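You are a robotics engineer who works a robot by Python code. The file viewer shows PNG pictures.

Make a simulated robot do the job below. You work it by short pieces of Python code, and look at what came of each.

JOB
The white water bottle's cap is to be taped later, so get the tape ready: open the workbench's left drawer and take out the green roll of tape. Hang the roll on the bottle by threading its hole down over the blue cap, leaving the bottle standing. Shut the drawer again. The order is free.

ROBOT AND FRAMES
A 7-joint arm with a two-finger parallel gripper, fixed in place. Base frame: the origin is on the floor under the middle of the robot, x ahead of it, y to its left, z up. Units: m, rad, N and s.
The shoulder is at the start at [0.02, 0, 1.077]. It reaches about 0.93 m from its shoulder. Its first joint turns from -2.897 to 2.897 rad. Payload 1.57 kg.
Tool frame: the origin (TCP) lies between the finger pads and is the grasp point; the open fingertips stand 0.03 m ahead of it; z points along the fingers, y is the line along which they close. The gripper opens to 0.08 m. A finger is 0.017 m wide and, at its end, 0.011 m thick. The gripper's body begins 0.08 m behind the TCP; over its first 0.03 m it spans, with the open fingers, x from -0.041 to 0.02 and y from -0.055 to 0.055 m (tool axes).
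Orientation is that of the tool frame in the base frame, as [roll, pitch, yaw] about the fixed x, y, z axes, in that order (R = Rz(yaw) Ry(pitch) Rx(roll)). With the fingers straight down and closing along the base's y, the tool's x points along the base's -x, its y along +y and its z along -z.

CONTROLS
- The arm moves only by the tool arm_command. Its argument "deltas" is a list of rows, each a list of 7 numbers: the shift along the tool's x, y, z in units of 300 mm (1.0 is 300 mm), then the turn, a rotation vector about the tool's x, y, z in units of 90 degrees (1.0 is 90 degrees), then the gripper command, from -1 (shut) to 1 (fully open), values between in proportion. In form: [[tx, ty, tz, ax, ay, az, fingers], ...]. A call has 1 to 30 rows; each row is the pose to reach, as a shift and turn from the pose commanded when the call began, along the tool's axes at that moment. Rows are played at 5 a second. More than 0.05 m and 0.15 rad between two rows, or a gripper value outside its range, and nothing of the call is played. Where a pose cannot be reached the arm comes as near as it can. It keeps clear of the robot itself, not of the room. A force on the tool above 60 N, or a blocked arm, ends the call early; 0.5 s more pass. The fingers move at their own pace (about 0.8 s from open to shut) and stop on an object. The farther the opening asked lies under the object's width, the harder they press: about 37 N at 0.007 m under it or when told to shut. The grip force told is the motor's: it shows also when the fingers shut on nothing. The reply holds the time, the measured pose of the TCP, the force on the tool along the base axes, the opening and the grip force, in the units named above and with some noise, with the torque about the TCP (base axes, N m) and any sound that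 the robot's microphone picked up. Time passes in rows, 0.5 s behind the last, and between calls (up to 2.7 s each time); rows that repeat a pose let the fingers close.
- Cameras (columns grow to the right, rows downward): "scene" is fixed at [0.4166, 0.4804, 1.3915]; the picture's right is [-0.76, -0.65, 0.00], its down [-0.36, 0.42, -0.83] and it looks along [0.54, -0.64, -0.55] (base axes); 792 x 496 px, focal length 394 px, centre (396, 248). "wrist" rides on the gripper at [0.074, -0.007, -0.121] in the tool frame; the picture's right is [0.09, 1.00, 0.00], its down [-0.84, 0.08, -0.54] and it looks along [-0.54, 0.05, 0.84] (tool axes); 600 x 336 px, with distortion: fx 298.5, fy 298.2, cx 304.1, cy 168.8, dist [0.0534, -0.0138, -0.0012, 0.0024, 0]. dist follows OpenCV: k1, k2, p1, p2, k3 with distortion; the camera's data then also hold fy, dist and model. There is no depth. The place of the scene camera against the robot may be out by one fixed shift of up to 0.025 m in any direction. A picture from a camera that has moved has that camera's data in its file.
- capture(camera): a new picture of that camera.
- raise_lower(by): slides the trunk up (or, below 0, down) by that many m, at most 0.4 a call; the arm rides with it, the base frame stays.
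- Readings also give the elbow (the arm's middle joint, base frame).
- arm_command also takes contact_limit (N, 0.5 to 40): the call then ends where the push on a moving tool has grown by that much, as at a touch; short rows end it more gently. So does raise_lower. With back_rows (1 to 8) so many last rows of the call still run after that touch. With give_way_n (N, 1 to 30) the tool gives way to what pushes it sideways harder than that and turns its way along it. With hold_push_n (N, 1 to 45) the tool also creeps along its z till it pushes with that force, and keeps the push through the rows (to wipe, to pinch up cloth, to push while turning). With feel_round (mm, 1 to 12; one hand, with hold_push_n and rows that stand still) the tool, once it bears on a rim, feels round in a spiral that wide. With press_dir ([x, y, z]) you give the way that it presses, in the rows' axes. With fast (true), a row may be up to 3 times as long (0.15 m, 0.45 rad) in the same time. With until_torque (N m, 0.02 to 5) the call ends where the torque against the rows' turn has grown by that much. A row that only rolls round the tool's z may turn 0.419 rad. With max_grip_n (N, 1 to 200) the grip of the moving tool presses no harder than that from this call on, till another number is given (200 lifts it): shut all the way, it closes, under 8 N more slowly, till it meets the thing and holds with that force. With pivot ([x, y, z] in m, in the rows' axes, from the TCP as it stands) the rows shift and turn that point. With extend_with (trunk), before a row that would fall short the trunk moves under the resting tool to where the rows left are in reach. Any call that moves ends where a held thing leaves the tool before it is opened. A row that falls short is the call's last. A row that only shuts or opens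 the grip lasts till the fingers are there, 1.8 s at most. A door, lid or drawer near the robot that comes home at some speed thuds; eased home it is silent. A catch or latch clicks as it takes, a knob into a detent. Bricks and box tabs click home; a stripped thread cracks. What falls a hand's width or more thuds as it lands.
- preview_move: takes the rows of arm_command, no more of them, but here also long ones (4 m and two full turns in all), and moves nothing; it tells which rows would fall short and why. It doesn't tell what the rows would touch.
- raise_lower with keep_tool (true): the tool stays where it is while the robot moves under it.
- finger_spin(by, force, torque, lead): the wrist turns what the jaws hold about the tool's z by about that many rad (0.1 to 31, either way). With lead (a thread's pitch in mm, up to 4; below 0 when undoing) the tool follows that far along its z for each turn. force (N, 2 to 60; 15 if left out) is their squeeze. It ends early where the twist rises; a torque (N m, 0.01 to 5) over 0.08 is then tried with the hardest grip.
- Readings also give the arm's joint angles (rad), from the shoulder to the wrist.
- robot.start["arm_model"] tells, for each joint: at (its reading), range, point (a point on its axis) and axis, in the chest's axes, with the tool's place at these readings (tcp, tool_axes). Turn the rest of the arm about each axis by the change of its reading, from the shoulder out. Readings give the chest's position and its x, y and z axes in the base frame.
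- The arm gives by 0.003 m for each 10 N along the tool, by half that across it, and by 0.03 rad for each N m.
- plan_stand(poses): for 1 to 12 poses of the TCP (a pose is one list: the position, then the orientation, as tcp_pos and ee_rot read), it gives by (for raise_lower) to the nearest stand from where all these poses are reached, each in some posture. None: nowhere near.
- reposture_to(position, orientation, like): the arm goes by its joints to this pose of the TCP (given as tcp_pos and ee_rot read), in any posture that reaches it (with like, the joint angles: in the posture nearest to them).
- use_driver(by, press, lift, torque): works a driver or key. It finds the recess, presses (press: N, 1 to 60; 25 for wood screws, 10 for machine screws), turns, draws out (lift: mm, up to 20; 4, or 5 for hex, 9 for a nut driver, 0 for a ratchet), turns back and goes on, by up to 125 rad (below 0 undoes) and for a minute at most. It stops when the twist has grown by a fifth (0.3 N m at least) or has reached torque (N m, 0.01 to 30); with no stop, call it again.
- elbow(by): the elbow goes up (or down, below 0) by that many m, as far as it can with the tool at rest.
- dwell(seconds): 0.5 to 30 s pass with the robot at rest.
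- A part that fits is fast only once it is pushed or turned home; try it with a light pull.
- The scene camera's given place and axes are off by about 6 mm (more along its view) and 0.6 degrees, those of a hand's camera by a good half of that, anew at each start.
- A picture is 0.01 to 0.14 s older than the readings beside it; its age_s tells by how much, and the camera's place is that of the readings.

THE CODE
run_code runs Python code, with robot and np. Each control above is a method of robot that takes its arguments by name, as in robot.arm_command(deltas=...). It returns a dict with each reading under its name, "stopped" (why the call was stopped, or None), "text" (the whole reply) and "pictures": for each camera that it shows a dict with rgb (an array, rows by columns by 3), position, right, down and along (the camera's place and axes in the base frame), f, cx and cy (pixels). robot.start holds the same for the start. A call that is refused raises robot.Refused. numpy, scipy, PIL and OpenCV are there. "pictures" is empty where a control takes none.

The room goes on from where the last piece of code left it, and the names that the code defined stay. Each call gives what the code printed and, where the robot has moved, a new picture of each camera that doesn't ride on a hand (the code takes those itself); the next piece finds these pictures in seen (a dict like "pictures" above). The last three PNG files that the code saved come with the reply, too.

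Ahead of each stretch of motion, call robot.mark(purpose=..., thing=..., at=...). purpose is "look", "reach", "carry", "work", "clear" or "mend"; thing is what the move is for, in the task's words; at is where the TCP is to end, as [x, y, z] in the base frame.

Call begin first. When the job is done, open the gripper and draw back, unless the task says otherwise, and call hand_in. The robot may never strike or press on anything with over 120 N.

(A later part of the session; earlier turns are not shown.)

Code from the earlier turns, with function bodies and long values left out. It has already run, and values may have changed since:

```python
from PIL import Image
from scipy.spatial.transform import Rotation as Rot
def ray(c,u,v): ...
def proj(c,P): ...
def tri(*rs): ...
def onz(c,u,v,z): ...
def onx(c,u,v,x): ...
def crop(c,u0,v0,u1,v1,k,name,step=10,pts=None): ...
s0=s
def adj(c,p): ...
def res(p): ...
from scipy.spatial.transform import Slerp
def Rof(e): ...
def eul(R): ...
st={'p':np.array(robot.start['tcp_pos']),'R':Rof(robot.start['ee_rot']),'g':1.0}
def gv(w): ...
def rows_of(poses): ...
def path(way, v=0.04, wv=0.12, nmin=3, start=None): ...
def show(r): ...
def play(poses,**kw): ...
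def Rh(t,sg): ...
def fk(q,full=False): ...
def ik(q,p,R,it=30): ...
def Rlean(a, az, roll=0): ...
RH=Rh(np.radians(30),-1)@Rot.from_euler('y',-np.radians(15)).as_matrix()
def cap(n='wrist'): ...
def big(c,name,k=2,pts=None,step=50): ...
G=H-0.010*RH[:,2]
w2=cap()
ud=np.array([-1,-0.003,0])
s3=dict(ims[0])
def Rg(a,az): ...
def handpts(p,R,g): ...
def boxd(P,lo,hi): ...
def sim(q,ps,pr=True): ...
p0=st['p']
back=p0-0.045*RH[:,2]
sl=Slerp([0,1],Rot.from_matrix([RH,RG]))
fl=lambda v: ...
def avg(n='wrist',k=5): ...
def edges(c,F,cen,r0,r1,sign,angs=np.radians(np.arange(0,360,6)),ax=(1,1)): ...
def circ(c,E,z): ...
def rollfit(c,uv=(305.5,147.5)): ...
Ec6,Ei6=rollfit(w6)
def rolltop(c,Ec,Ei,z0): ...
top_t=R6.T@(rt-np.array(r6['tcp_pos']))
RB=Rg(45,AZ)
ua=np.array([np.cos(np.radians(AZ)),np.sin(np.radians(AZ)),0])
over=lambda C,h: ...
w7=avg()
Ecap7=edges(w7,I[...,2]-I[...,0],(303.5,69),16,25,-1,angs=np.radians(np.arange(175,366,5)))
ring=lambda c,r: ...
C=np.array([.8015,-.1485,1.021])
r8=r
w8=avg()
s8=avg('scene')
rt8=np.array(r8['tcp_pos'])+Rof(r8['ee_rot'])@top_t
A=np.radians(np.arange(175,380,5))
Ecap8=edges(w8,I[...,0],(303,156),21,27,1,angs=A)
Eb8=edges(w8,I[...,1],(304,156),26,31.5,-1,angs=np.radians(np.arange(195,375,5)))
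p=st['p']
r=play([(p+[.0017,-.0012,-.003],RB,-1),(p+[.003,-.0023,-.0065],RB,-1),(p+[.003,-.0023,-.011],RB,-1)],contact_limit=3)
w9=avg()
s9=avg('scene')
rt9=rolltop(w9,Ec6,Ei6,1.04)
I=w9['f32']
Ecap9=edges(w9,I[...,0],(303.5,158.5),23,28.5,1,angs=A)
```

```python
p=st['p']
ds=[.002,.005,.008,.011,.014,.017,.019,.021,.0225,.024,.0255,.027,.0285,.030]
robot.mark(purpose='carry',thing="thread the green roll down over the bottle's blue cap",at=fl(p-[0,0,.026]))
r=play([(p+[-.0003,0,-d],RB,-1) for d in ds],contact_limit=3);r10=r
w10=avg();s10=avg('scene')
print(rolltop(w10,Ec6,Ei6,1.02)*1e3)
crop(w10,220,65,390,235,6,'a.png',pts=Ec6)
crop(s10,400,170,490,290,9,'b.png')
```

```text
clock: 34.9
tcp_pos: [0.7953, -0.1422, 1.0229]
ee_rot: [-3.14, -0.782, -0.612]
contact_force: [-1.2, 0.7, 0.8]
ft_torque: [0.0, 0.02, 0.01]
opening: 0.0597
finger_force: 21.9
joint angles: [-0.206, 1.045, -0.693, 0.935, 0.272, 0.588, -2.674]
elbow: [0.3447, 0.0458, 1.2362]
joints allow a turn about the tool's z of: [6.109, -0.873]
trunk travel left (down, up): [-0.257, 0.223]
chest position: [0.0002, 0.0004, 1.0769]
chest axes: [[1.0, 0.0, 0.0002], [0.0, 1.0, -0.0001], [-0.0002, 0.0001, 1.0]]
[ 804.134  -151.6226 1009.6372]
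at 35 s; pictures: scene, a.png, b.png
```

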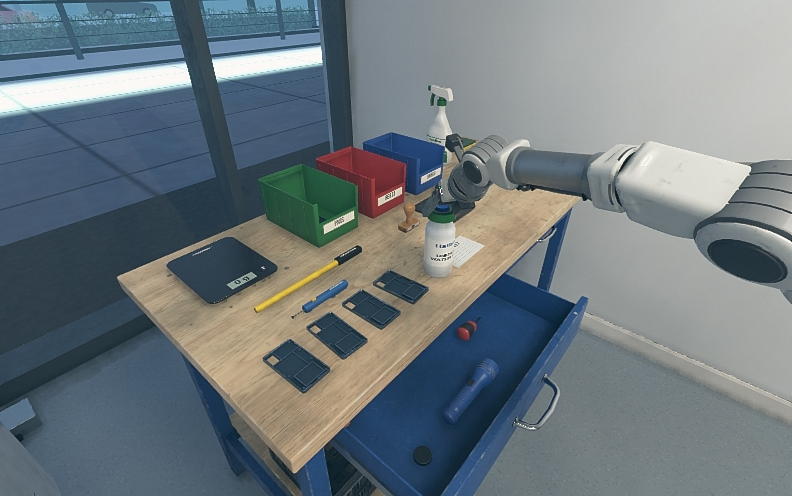

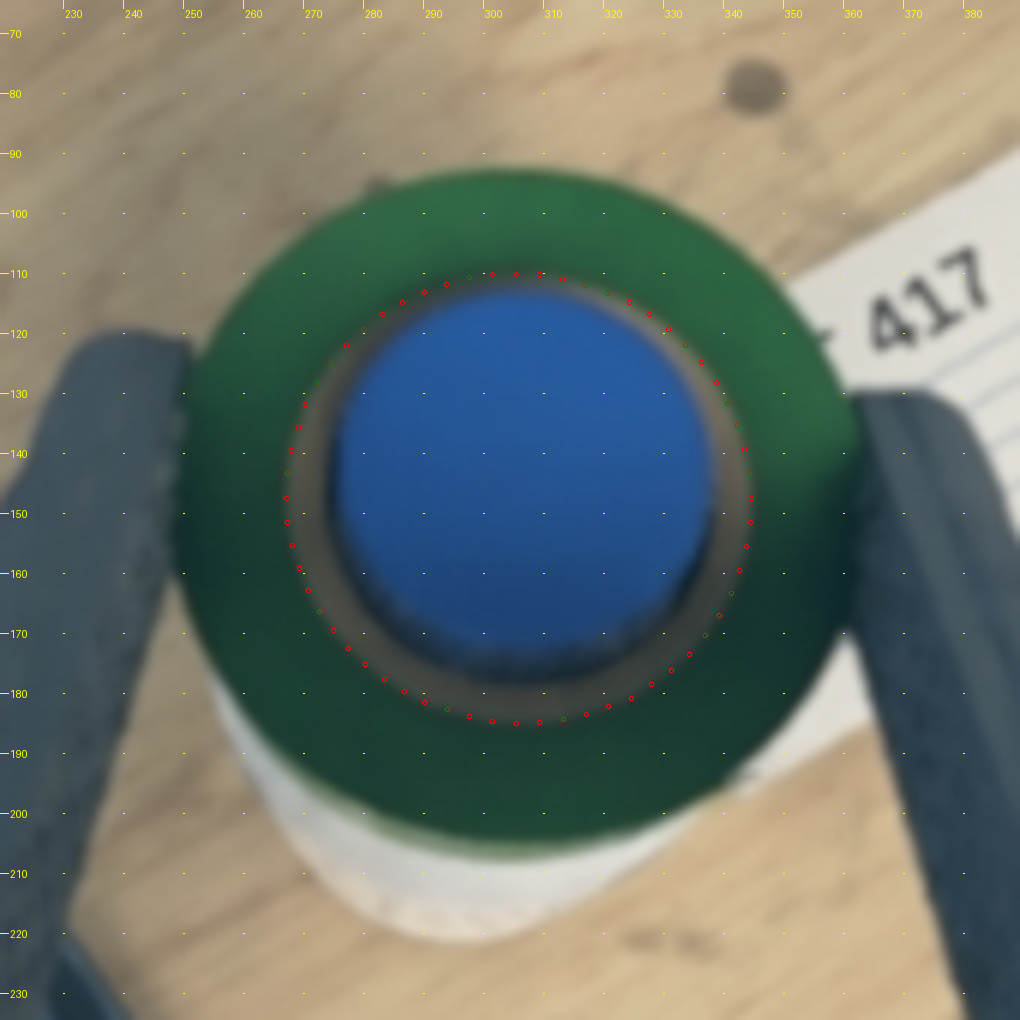

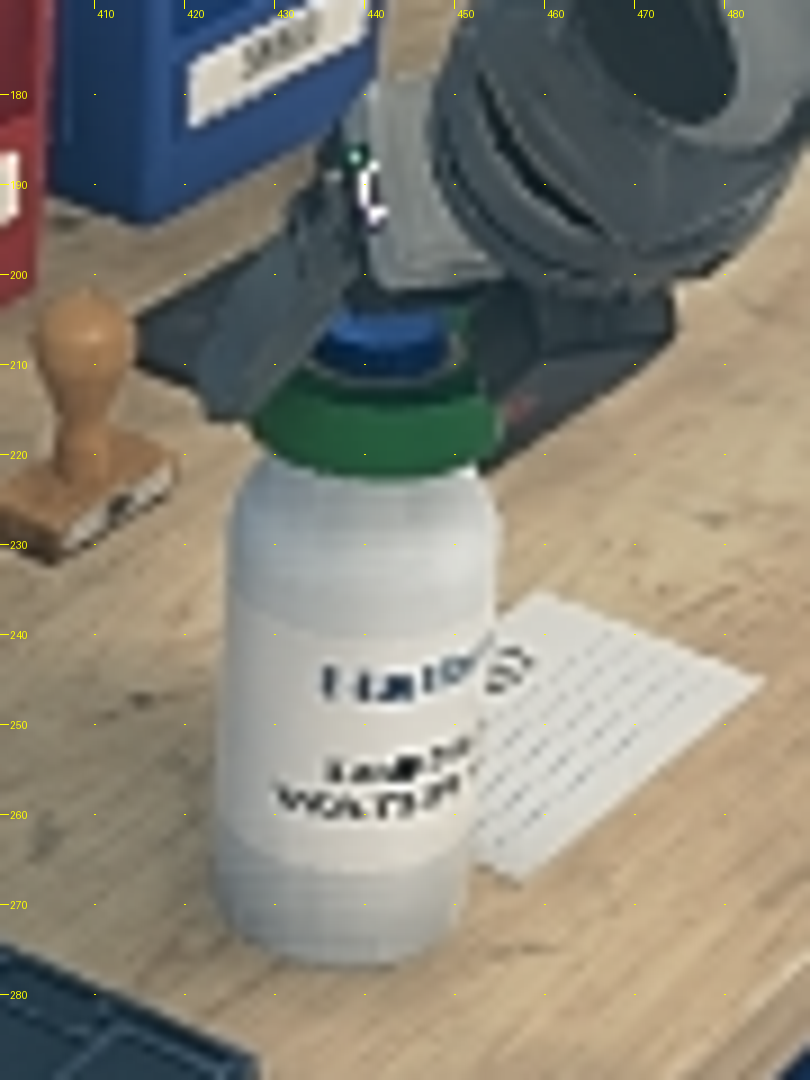

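```python
p=st['p'];pb=p-.07*RB[:,2]
robot.mark(purpose='clear',thing='the green roll on the bottle',at=fl(pb))
r=play([(p,RB,gv(.066)),(p,RB,1)]+path([(pb,RB,1)],start=(p,RB,1),v=.025),max_grip_n=200);r11=r
w11=avg();s11=avg('scene');big(w11,'a.png');crop(s11,400,170,490,290,9,'b.png')
sl2=Slerp([0,1],Rot.from_matrix([RB,RH]))
way2=[(np.array([.62,-.15,1.02]),sl2(.3).as_matrix(),gv(.06)),(np.array([.48,-.17,.915]),sl2(.6).as_matrix(),gv(.04)),(np.array([.425,-.125,.845]),sl2(.82).as_matrix(),gv(.03)),(back,RH,gv(.028))]
ps=path(way2,v=.03,wv=.09);print(len(ps))
q=sim(np.array(r['joint angles']),ps)
print(robot.preview_move(deltas=rows_of(ps+[(p0,RH,0),(G+.12*ud,RH,0),(G,RH,0)]))['text'])
```

```text
clock: 37.4
tcp_pos: [0.7551, -0.1157, 1.072]
ee_rot: [3.141, -0.782, -0.614]
contact_force: [0.4, -0.5, 0.3]
ft_torque: [0.0, -0.01, 0.01]
opening: 0.0795
finger_force: 0.0
joint angles: [-0.335, 0.871, -0.733, 1.154, 0.215, 0.569, -2.662]
elbow: [0.3029, 0.0707, 1.2889]
joints allow a turn about the tool's z of: [6.109, -0.873]
trunk travel left (down, up): [-0.257, 0.223]
chest position: [0.0002, 0.0003, 1.0769]
chest axes: [[1.0, 0.0, 0.0001], [0.0, 1.0, 0.0], [-0.0001, 0.0, 1.0]]
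21
[ 0.7471 -0.1171  1.0683] [-0.34  0.85 -0.72  1.2   0.22  0.54 -2.67] 0.616 {'bottle': 0.033}
[ 0.7317 -0.1218  1.0643] [-0.33  0.79 -0.7   1.29  0.24  0.49 -2.69] 0.6 {'bottle': 0.028}
[ 0.709  -0.1284  1.0573] [-0.31  0.72 -0.65  1.42  0.28  0.41 -2.72] 0.576 {'bottle': 0.03}
[ 0.683  -0.1356  1.048 ] [-0.26  0.64 -0.58  1.55  0.32  0.33 -2.77] 0.548 {}
[ 0.6576 -0.142   1.0376] [-0.17  0.56 -0.48  1.67  0.38  0.25 -2.84] 0.521 {}
[ 0.6328 -0.1475  1.0263] [-0.03  0.5  -0.32  1.77  0.44  0.18 -2.92] 0.495 {}
[ 0.6087 -0.1521  1.014 ] [ 0.18  0.45 -0.1   1.87  0.49  0.1  -3.  ] 0.47 {}
[ 0.5845 -0.1566  0.9997] [ 0.46  0.43  0.19  1.97  0.45  0.02 -3.  ] 0.445 {}
[ 0.5606 -0.1609  0.9836] [ 0.74  0.45  0.47  2.06  0.4  -0.06 -3.  ] 0.42 {}
[ 0.5373 -0.1647  0.9661] [ 0.98  0.51  0.69  2.14  0.34 -0.14 -3.  ] 0.398 {}
[ 0.5151 -0.1677  0.9478] [ 1.16  0.59  0.83  2.21  0.26 -0.2  -2.98] 0.377 {}
[ 0.4945 -0.1695  0.9292] [ 1.28  0.68  0.92  2.27  0.19 -0.26 -2.97] 0.359 {}
[ 0.4757 -0.1697  0.9107] [ 1.39  0.78  0.97  2.32  0.12 -0.31 -2.97] 0.344 {}
[ 0.4562 -0.1617  0.8914] [ 1.47  0.9   1.    2.37  0.06 -0.36 -2.96] 0.327 {}
[ 0.4384 -0.1468  0.8714] [ 1.53  1.02  1.    2.43 -0.01 -0.43 -2.96] 0.31 {}
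[ 0.4267 -0.1298  0.851 ] [ 1.56  1.15  0.98  2.46 -0.07 -0.49 -2.97] 0.299 {}
[ 0.4225 -0.1136  0.8308] [ 1.57  1.27  0.95  2.46 -0.13 -0.54 -2.97] 0.298 {}
[ 0.4196 -0.0952  0.8104] [ 1.57  1.4   0.91  2.46 -0.19 -0.58 -2.98] 0.299 {'front': 0.038, 'handle': 0.03}
[ 0.4181 -0.0777  0.7928] [ 1.58  1.51  0.88  2.45 -0.25 -0.61 -2.98] 0.302 {'handle': 0.022}
[ 0.4176 -0.0654  0.781 ] [ 1.58  1.58  0.86  2.44 -0.29 -0.63 -2.98] 0.306 {'handle': 0.02}
[ 0.4175 -0.059   0.7751] [ 1.58  1.62  0.84  2.43 -0.31 -0.63 -2.98] 0.309 {'handle': 0.017}
every row is in reach
at 37 s; pictures: scene, a.png, b.png
```

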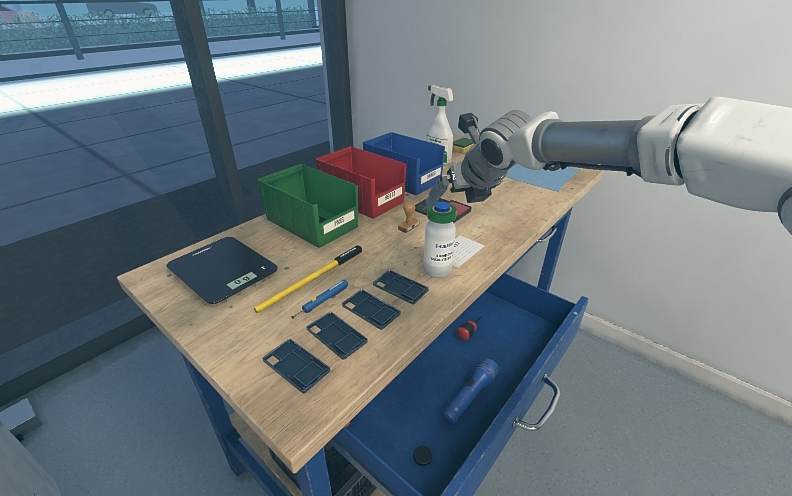

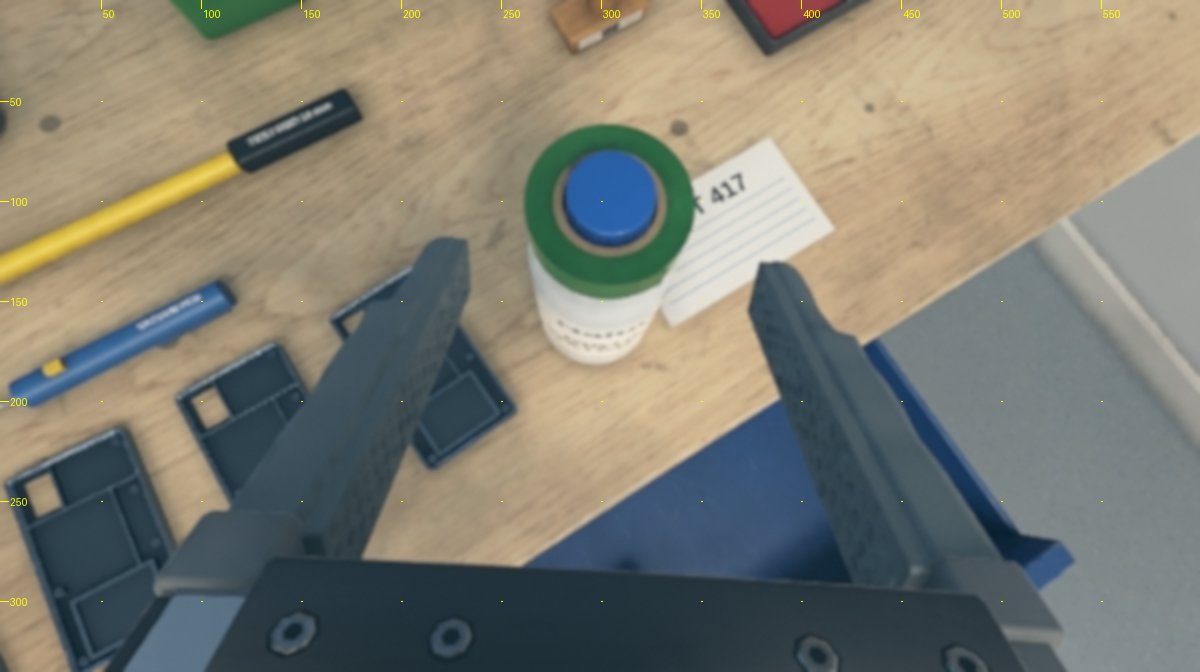

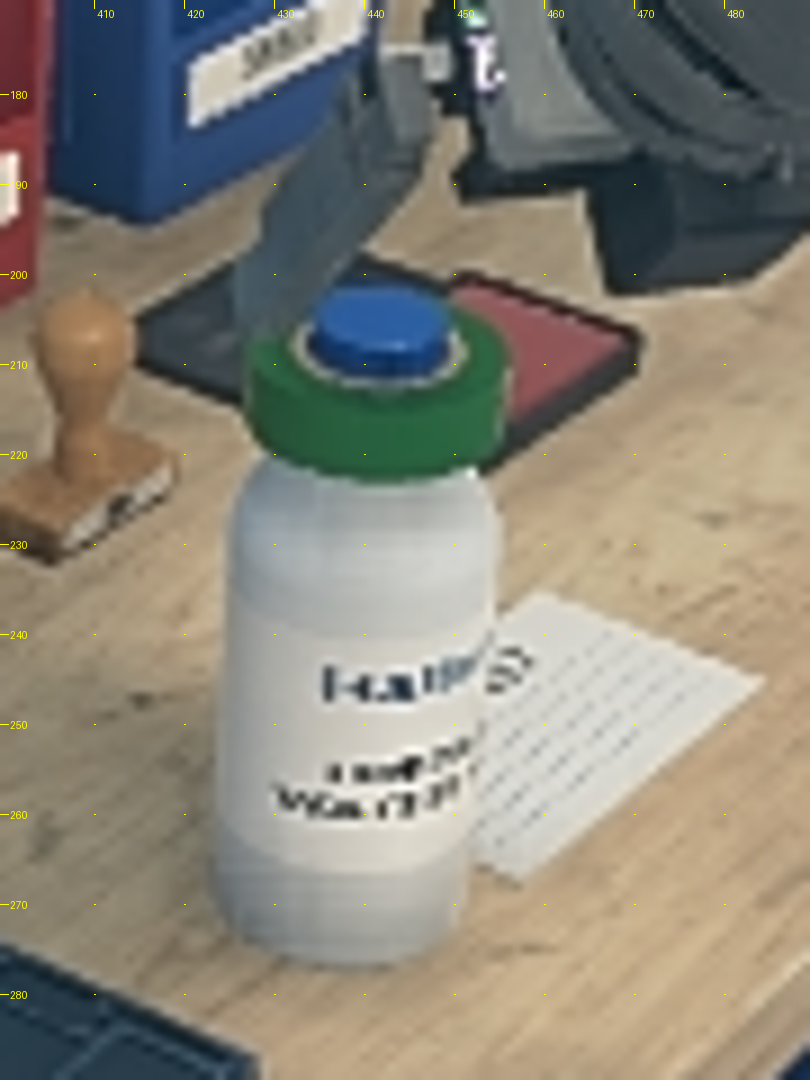

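```python
qa=np.array(r11['joint angles']);qm=np.array([0.6,0.64,0.18,2.51,-0.4,-0.76,-1.9])
for f_ in(.25,.5,.75,1):
    P,RR=fk(qa+(qm-qa)*f_);print(P,RR[:,2])
Rm=lambda f_:Rot.from_matrix(fk(qa+(qm-qa)*f_)[1]).as_matrix()
way2=[(np.array([.63,-.115,1.025]),Rm(.33),gv(.06)),(np.array([.49,-.115,.925]),Rm(.72),gv(.04)),(np.array([.425,-.10,.845]),sl(.22).as_matrix(),gv(.03)),(back,RH,gv(.027))]
ps=path(way2,v=.03,wv=.09);print(len(ps))
q=sim(qa,ps)
print(robot.preview_move(deltas=rows_of(ps+[(p0,RH,0),(G+.12*ud,RH,0),(G,RH,0)]))['text'])
print('drawer moved?',np.abs(s11['f32'][370:432,505:535]-s3['rgb'][370:432,505:535]).mean())
```

```text
[ 0.6823 -0.2177  0.9637] [ 0.5284 -0.4136 -0.7414]
[ 0.5929 -0.2377  0.8805] [ 0.5394 -0.335  -0.7725]
[ 0.5081 -0.1914  0.8398] [ 0.6126 -0.1774 -0.7702]
[ 0.4315 -0.1067  0.852 ] [ 0.7209  0.0305 -0.6924]
23
[ 0.7469 -0.1148  1.0682] [-0.35  0.85 -0.74  1.2   0.22  0.55 -2.65] 0.617 {'bottle': 0.034}
[ 0.7311 -0.1148  1.064 ] [-0.38  0.82 -0.76  1.28  0.22  0.52 -2.62] 0.602 {'bottle': 0.031}
[ 0.7078 -0.1149  1.0568] [-0.43  0.78 -0.78  1.39  0.23  0.47 -2.59] 0.581 {'bottle': 0.032}
[ 0.6813 -0.1149  1.0473] [-0.48  0.73 -0.81  1.52  0.24  0.42 -2.55] 0.556 {}
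[ 0.6555 -0.115   1.0367] [-0.52  0.7  -0.83  1.63  0.25  0.37 -2.51] 0.531 {}
[ 0.6305 -0.115   1.0252] [-0.56  0.66 -0.86  1.73  0.27  0.32 -2.47] 0.507 {}
[ 0.6054 -0.115   1.0119] [-0.55  0.6  -0.82  1.84  0.3   0.24 -2.48] 0.478 {}
[ 0.5798 -0.115   0.9961] [-0.51  0.54 -0.75  1.95  0.33  0.15 -2.5 ] 0.449 {}
[ 0.5548 -0.115   0.9788] [-0.42  0.48 -0.64  2.06  0.35  0.05 -2.52] 0.419 {}
[ 0.5312 -0.115   0.961 ] [-0.26  0.43 -0.47  2.16  0.36 -0.06 -2.54] 0.391 {}
[ 0.51   -0.115   0.9435] [-0.05  0.4  -0.25  2.24  0.32 -0.16 -2.5 ] 0.366 {}
[ 0.4923 -0.115   0.9273] [ 0.14  0.4  -0.07  2.31  0.23 -0.25 -2.42] 0.346 {}
[ 0.4773 -0.1146  0.9128] [ 0.32  0.42  0.08  2.37  0.1  -0.34 -2.3 ] 0.328 {}
[ 0.4628 -0.1131  0.8993] [ 0.46  0.45  0.19  2.42 -0.01 -0.43 -2.19] 0.311 {}
[ 0.4495 -0.1108  0.8863] [ 0.57  0.5   0.26  2.47 -0.11 -0.52 -2.1 ] 0.297 {}
[ 0.4383 -0.1077  0.8731] [ 0.65  0.55  0.31  2.5  -0.2  -0.61 -2.03] 0.285 {}
[ 0.4298 -0.1039  0.8592] [ 0.72  0.62  0.33  2.53 -0.27 -0.71 -1.98] 0.278 {}
[ 0.4248 -0.0997  0.844 ] [ 0.77  0.71  0.35  2.53 -0.33 -0.79 -1.95] 0.276 {}
[ 0.4218 -0.0927  0.8271] [ 0.82  0.82  0.35  2.52 -0.45 -0.89 -1.95] 0.279 {'front': 0.038}
[ 0.4194 -0.082   0.8088] [ 0.85  0.94  0.34  2.5  -0.55 -0.98 -1.96] 0.286 {'front': 0.039, 'handle': 0.031}
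[ 0.418  -0.0709  0.7923] [ 0.87  1.04  0.33  2.47 -0.64 -1.05 -1.98] 0.295 {'handle': 0.022}
[ 0.4175 -0.063   0.7809] [ 0.88  1.11  0.32  2.45 -0.69 -1.09 -1.99] 0.304 {'handle': 0.02}
[ 0.4175 -0.059   0.7751] [ 0.89  1.15  0.32  2.43 -0.72 -1.11 -1.99] 0.309 {'handle': 0.017}
every row is in reach
drawer moved? 5.094982078853047
at 37 s; pictures: scene
```

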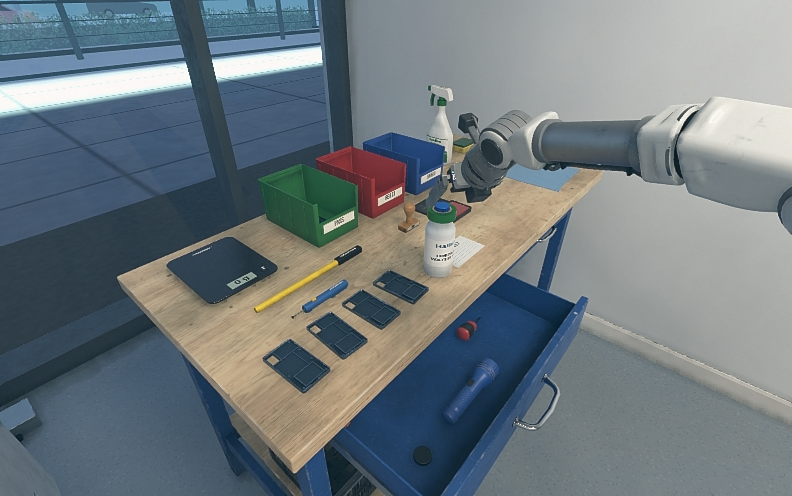

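```python
robot.mark(purpose='reach',thing="the left drawer's handle",at=fl(p0))
g=gv(.027)
ps2=ps+[(back+(p0-back)*f_,RH,g) for f_ in(.2,.5,.8,.95,1)]
r=play(ps2+[(p0,RH,g),(p0,RH,-1)]);r12=r
w12=cap();big(w12,'a.png')
```

```text
clock: 43.7
tcp_pos: [0.4551, -0.047, 0.7547]
ee_rot: [-2.071, 0.134, -1.343]
contact_force: [1.1, -0.1, 3.3]
mean force: [0.62, -0.3, 1.47]
ft_torque: [0.19, -0.1, -0.14]
opening: 0.0112
finger_force: 36.6
joint angles: [0.806, 1.21, 0.346, 2.314, -0.661, -1.087, -1.962]
elbow: [0.2717, -0.2397, 1.1766]
joints allow a turn about the tool's z of: [6.283, -2.967]
trunk travel left (down, up): [-0.257, 0.223]
chest position: [-0.0008, 0.0012, 1.0769]
chest axes: [[1.0, 0.0, 0.0001], [0.0, 1.0, 0.0], [-0.0001, 0.0, 1.0]]
at 44 s; pictures: scene, a.png
```

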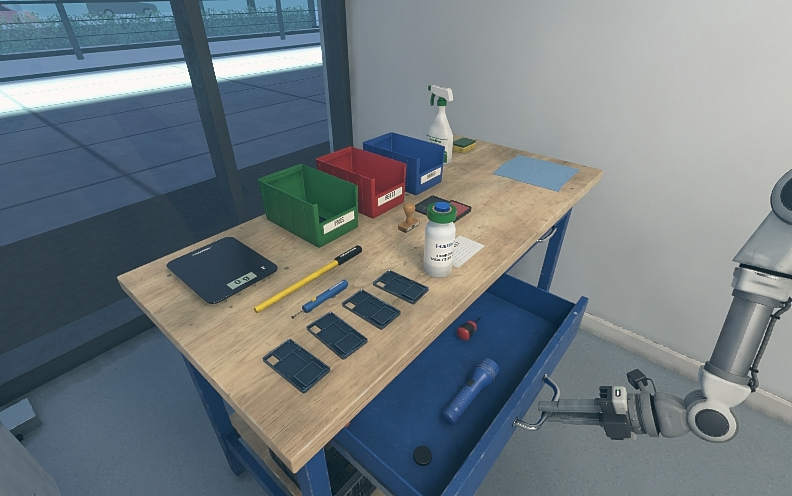

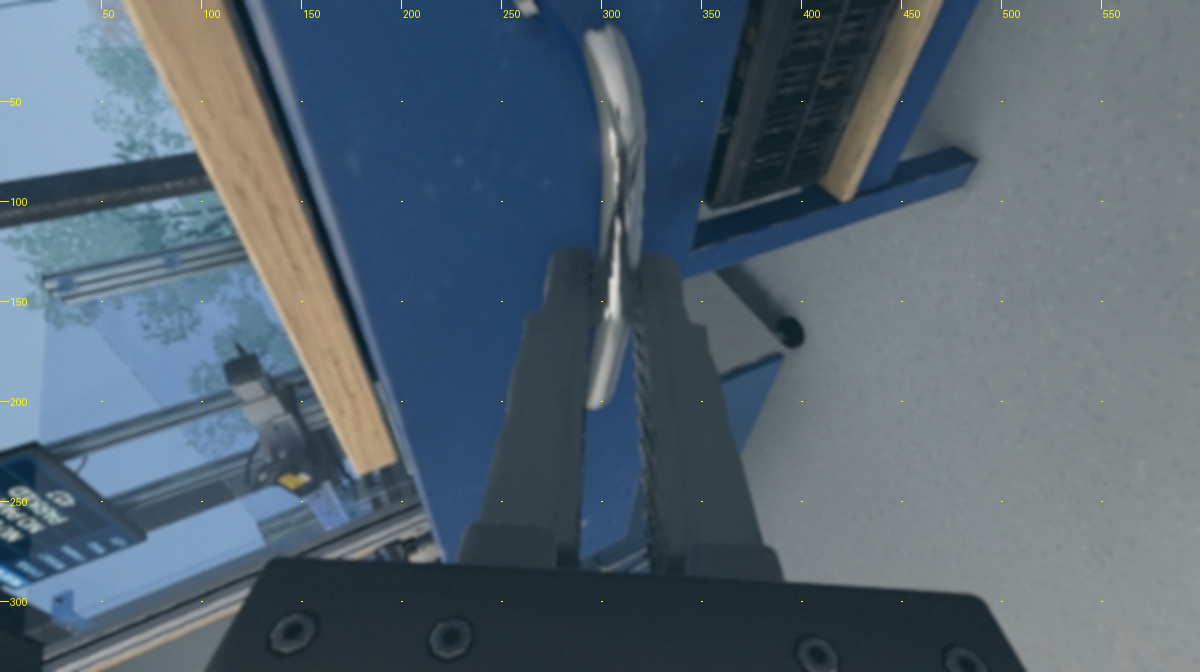

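```python
robot.mark(purpose='work',thing='push the left drawer shut',at=fl(G))
r=play(path([(G+0.010*ud,RH,-1)],v=0.014))
assert not r['stopped']
r=play([(G+d*ud,RH,-1) for d in(.007,.004,.002,0,-.0015,-.003,-.0045,-.006)],contact_limit=10);r13=r
w13=cap()
Image.fromarray(np.vstack([w2['rgb'],w13['rgb']])).resize((1200,1344),Image.BICUBIC).save('a.png')
```

```text
clock: 48.3
tcp_pos: [0.6958, -0.0478, 0.7543]
ee_rot: [-2.07, 0.14, -1.347]
contact_force: [1.2, -3.5, 1.9]
ft_torque: [0.4, -0.07, -0.25]
opening: 0.0113
finger_force: 37.3
joint angles: [0.585, 1.312, 0.503, 1.571, -0.634, -0.545, -1.669]
elbow: [0.3214, -0.1831, 1.1412]
joints allow a turn about the tool's z of: [6.283, -3.142]
trunk travel left (down, up): [-0.257, 0.223]
chest position: [-0.0008, 0.0011, 1.0769]
chest axes: [[1.0, 0.0, 0.0002], [0.0, 1.0, 0.0002], [-0.0002, -0.0002, 1.0]]
clock: 50.4
tcp_pos: [0.7051, -0.0475, 0.7545]
ee_rot: [-2.07, 0.144, -1.351]
contact_force: [-1.9, -2.4, 3.1]
ft_torque: [0.47, -0.12, -0.12]
opening: 0.0113
finger_force: 36.9
joint angles: [0.583, 1.326, 0.517, 1.538, -0.637, -0.522, -1.663]
elbow: [0.3247, -0.183, 1.1352]
joints allow a turn about the tool's z of: [6.283, -3.142]
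trunk travel left (down, up): [-0.257, 0.223]
chest position: [-0.001, 0.001, 1.0765]
chest axes: [[1.0, 0.0, 0.0003], [0.0, 1.0, 0.0002], [-0.0003, -0.0002, 1.0]]
heard: click
stopped in row 8: the force on the tool changed by as much as was asked; the commanded pose now lies on the row's line, as far along as the tool got
at 50 s; pictures: scene, a.png
```

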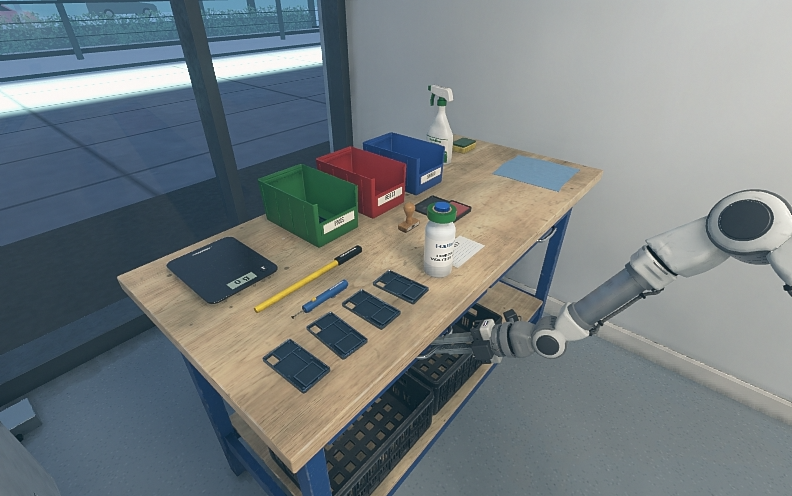

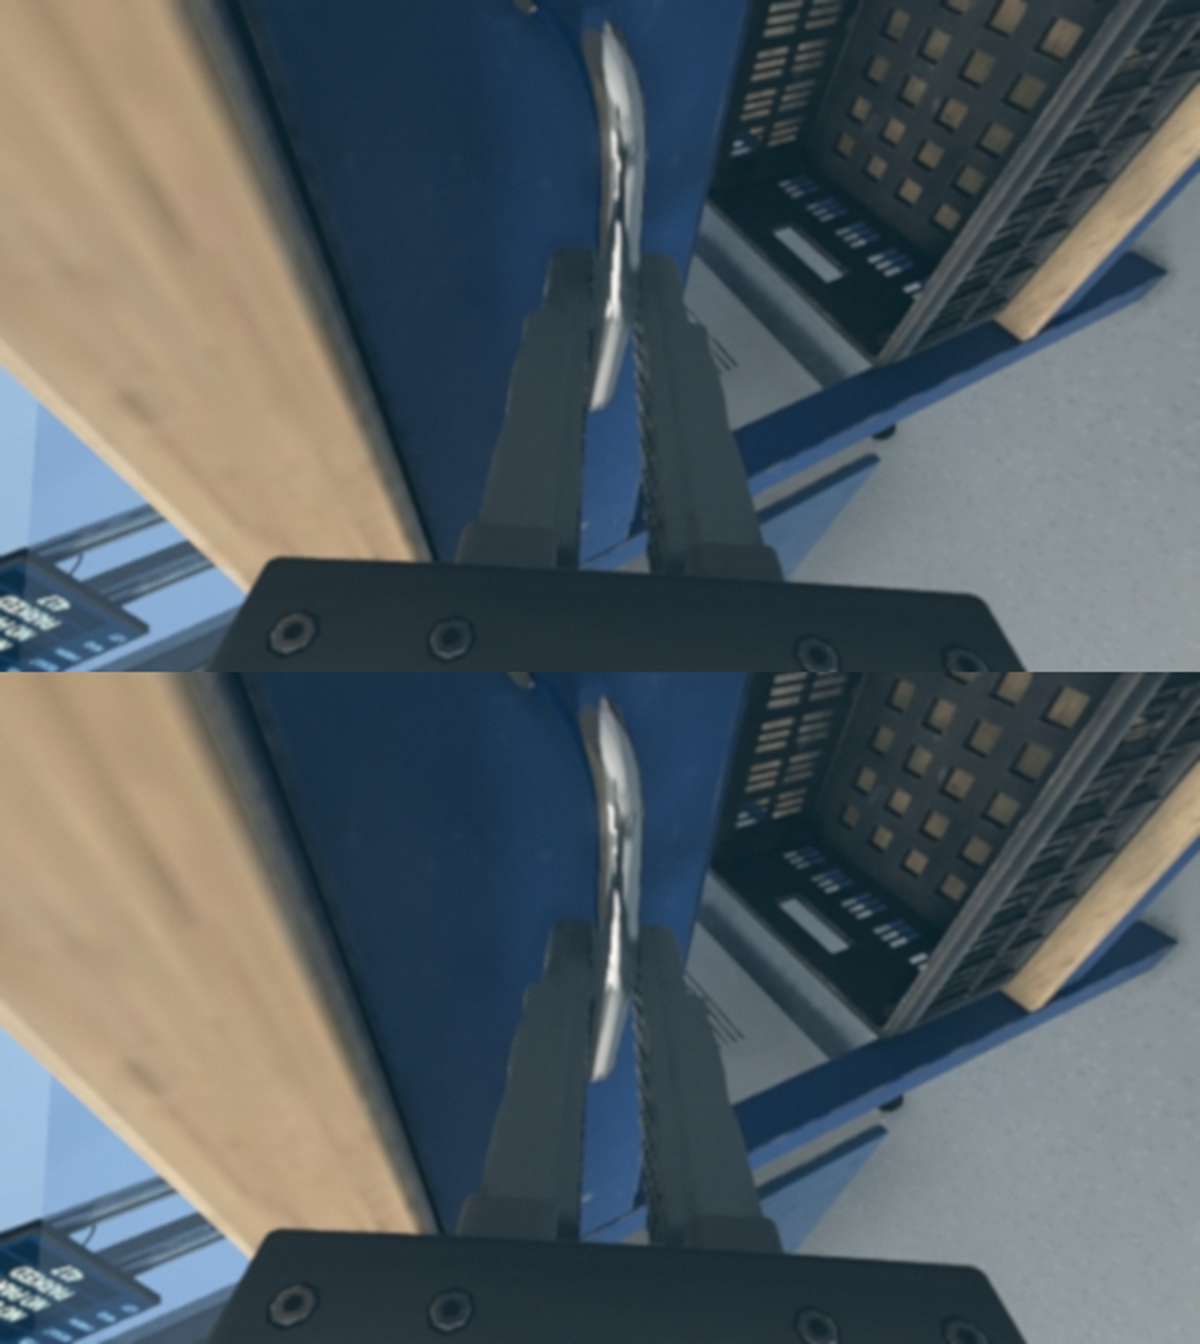

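```python
p=st['p'];Rc=st['R'];pe=p-.17*Rc[:,2]
robot.mark(purpose='clear',thing="the left drawer's handle",at=fl(pe))
r=play([(p,Rc,gv(.026))]+path([(p-.06*Rc[:,2],Rc,gv(.028)),(pe,Rc,1)],start=(p,Rc,gv(.026)),v=.028))
se=avg('scene');we=cap()
d=np.abs(se['f32']-s0['rgb']).max(2)
Image.fromarray(np.clip(d*3,0,255).astype(np.uint8)).resize((1584,992)).save('a.png')
Image.fromarray(np.hstack([s0['rgb'][185:385,385:565],se['rgb'][185:385,385:565]])).resize((1440,800),Image.BICUBIC).save('b.png')
big(we,'c.png')
```

```text
clock: 53.7
tcp_pos: [0.5623, -0.0919, 0.8355]
ee_rot: [-2.076, 0.127, -1.344]
contact_force: [0.3, 0.6, -0.5]
ft_torque: [-0.02, -0.01, -0.04]
opening: 0.0799
finger_force: 0.1
joint angles: [0.827, 0.984, 0.487, 2.105, -0.686, -0.71, -1.696]
elbow: [0.2484, -0.2218, 1.2522]
joints allow a turn about the tool's z of: [6.283, -3.142]
trunk travel left (down, up): [-0.257, 0.223]
chest position: [-0.0008, 0.0012, 1.0769]
chest axes: [[1.0, 0.0, 0.0001], [0.0, 1.0, 0.0], [-0.0001, 0.0, 1.0]]
at 54 s; pictures: scene, a.png, b.png, c.png
```

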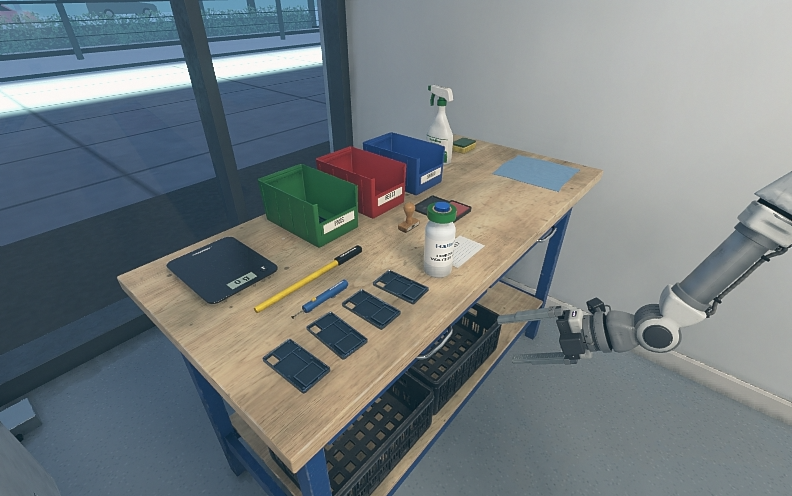

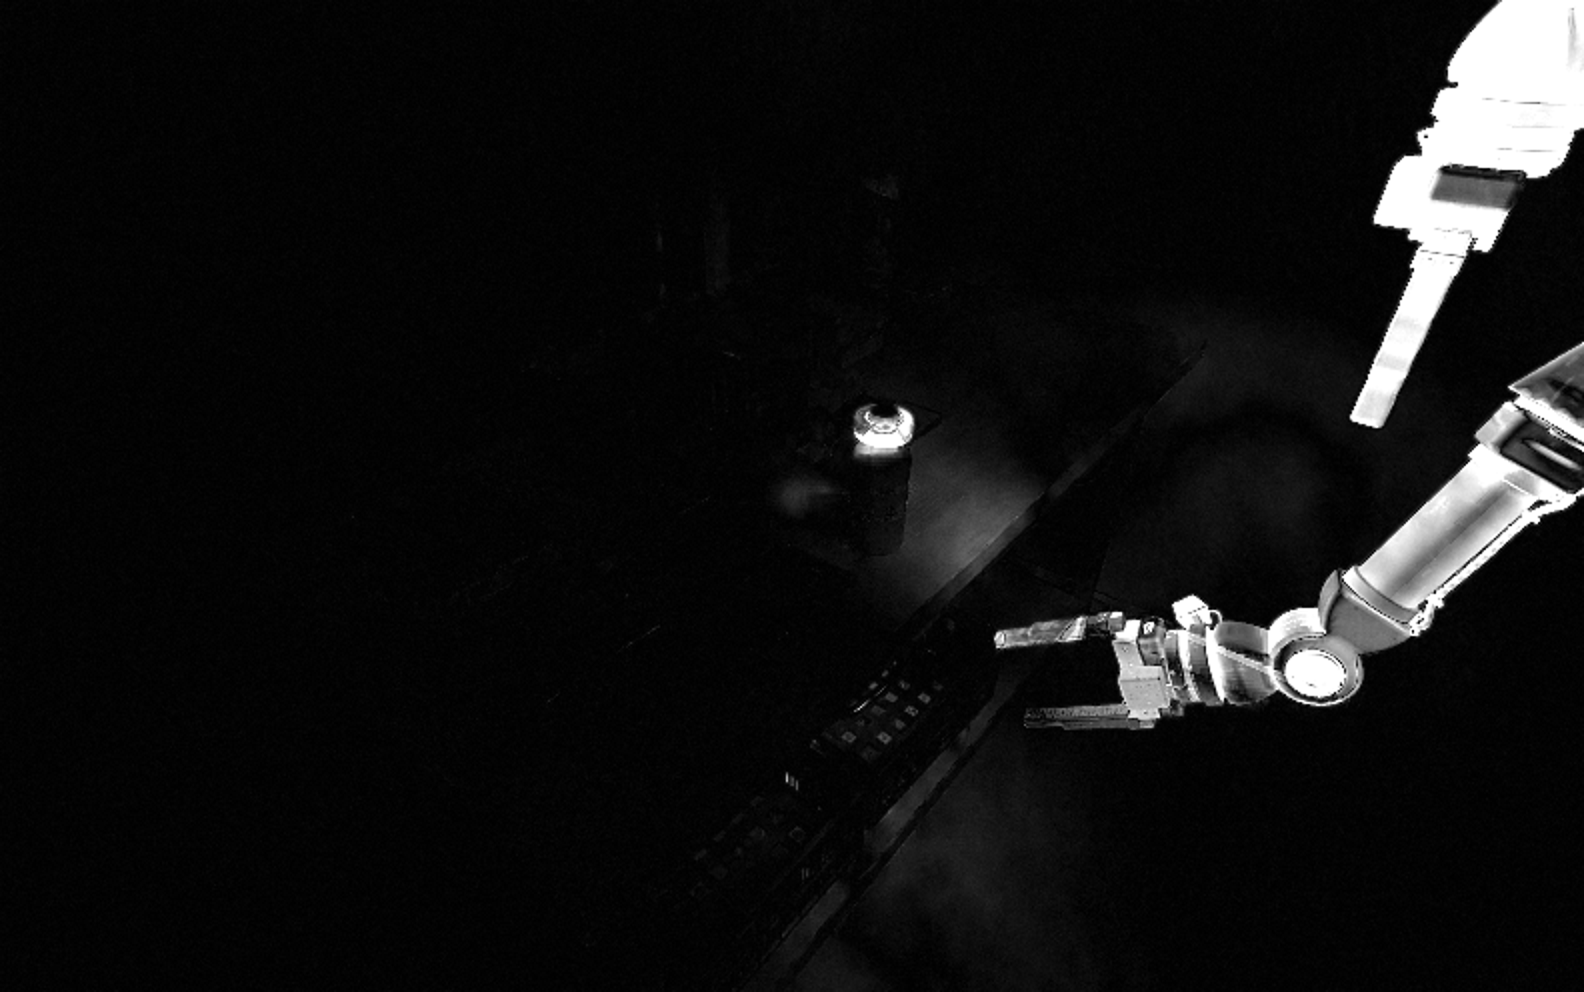

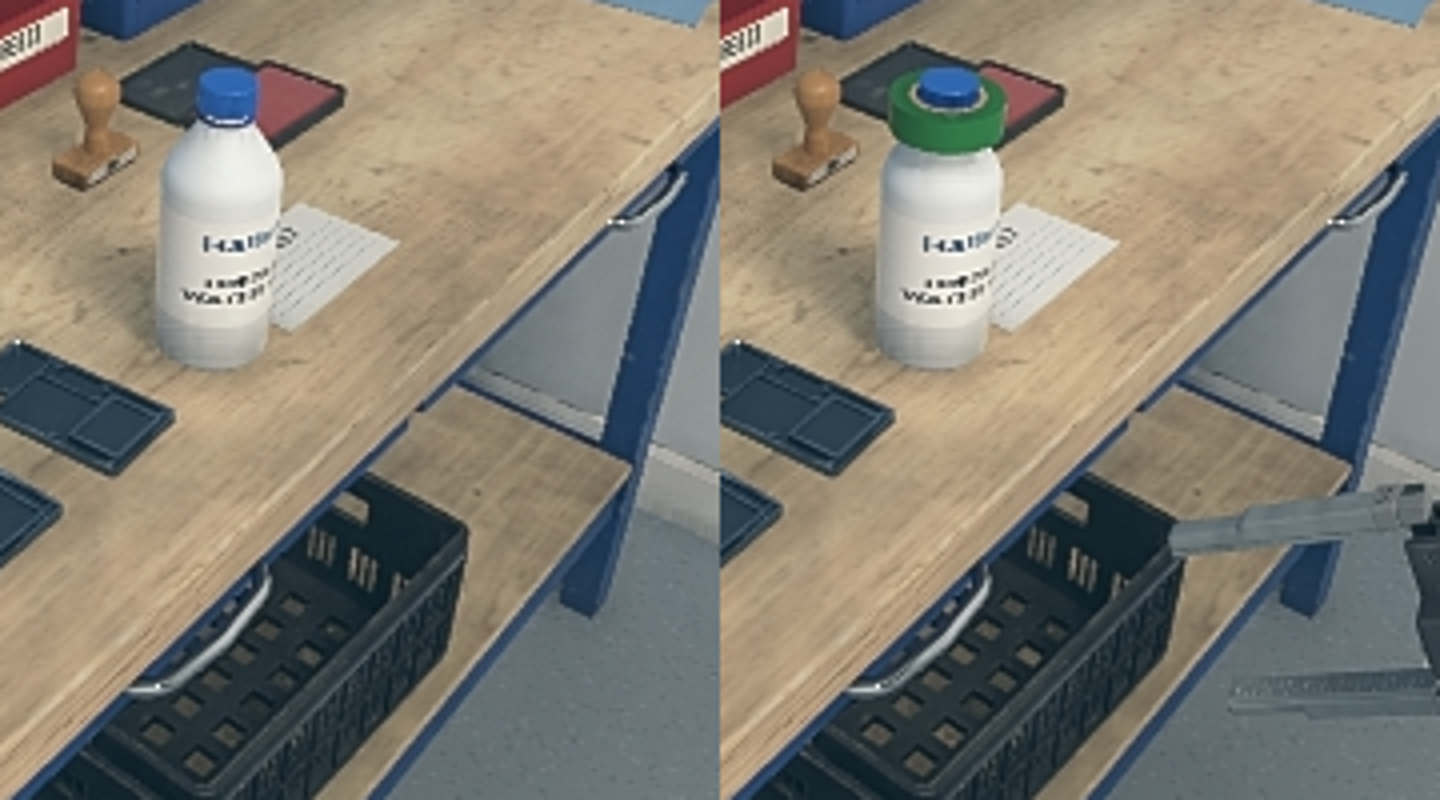

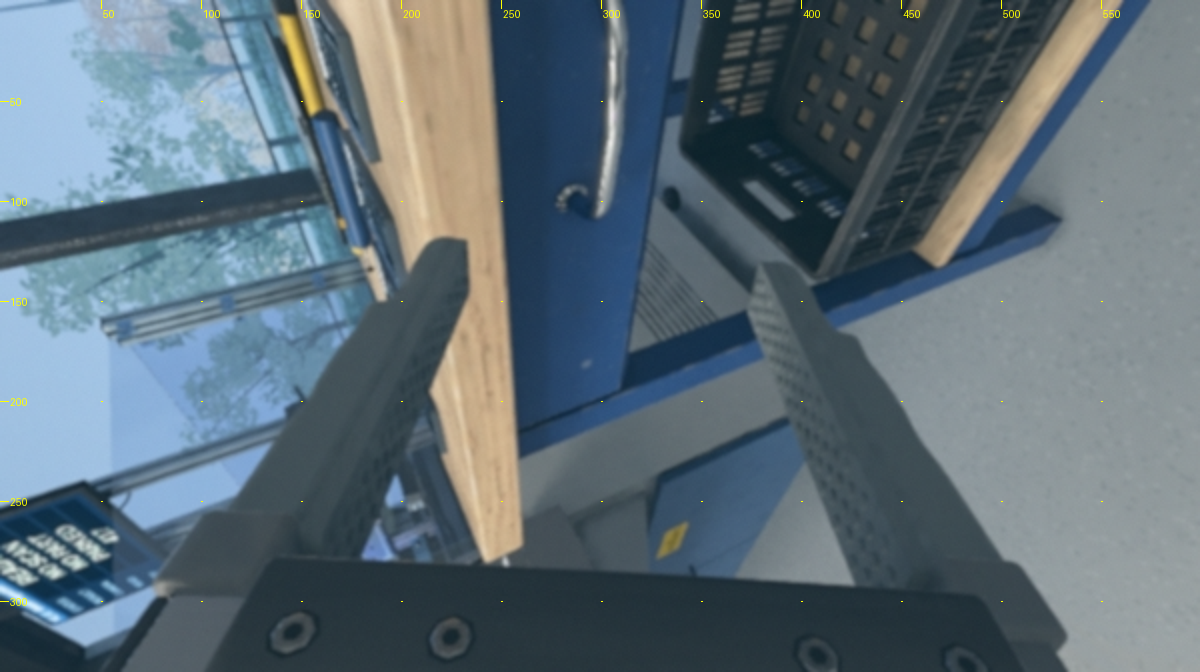

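Request:
hand_in()

```text
Handed in.
```

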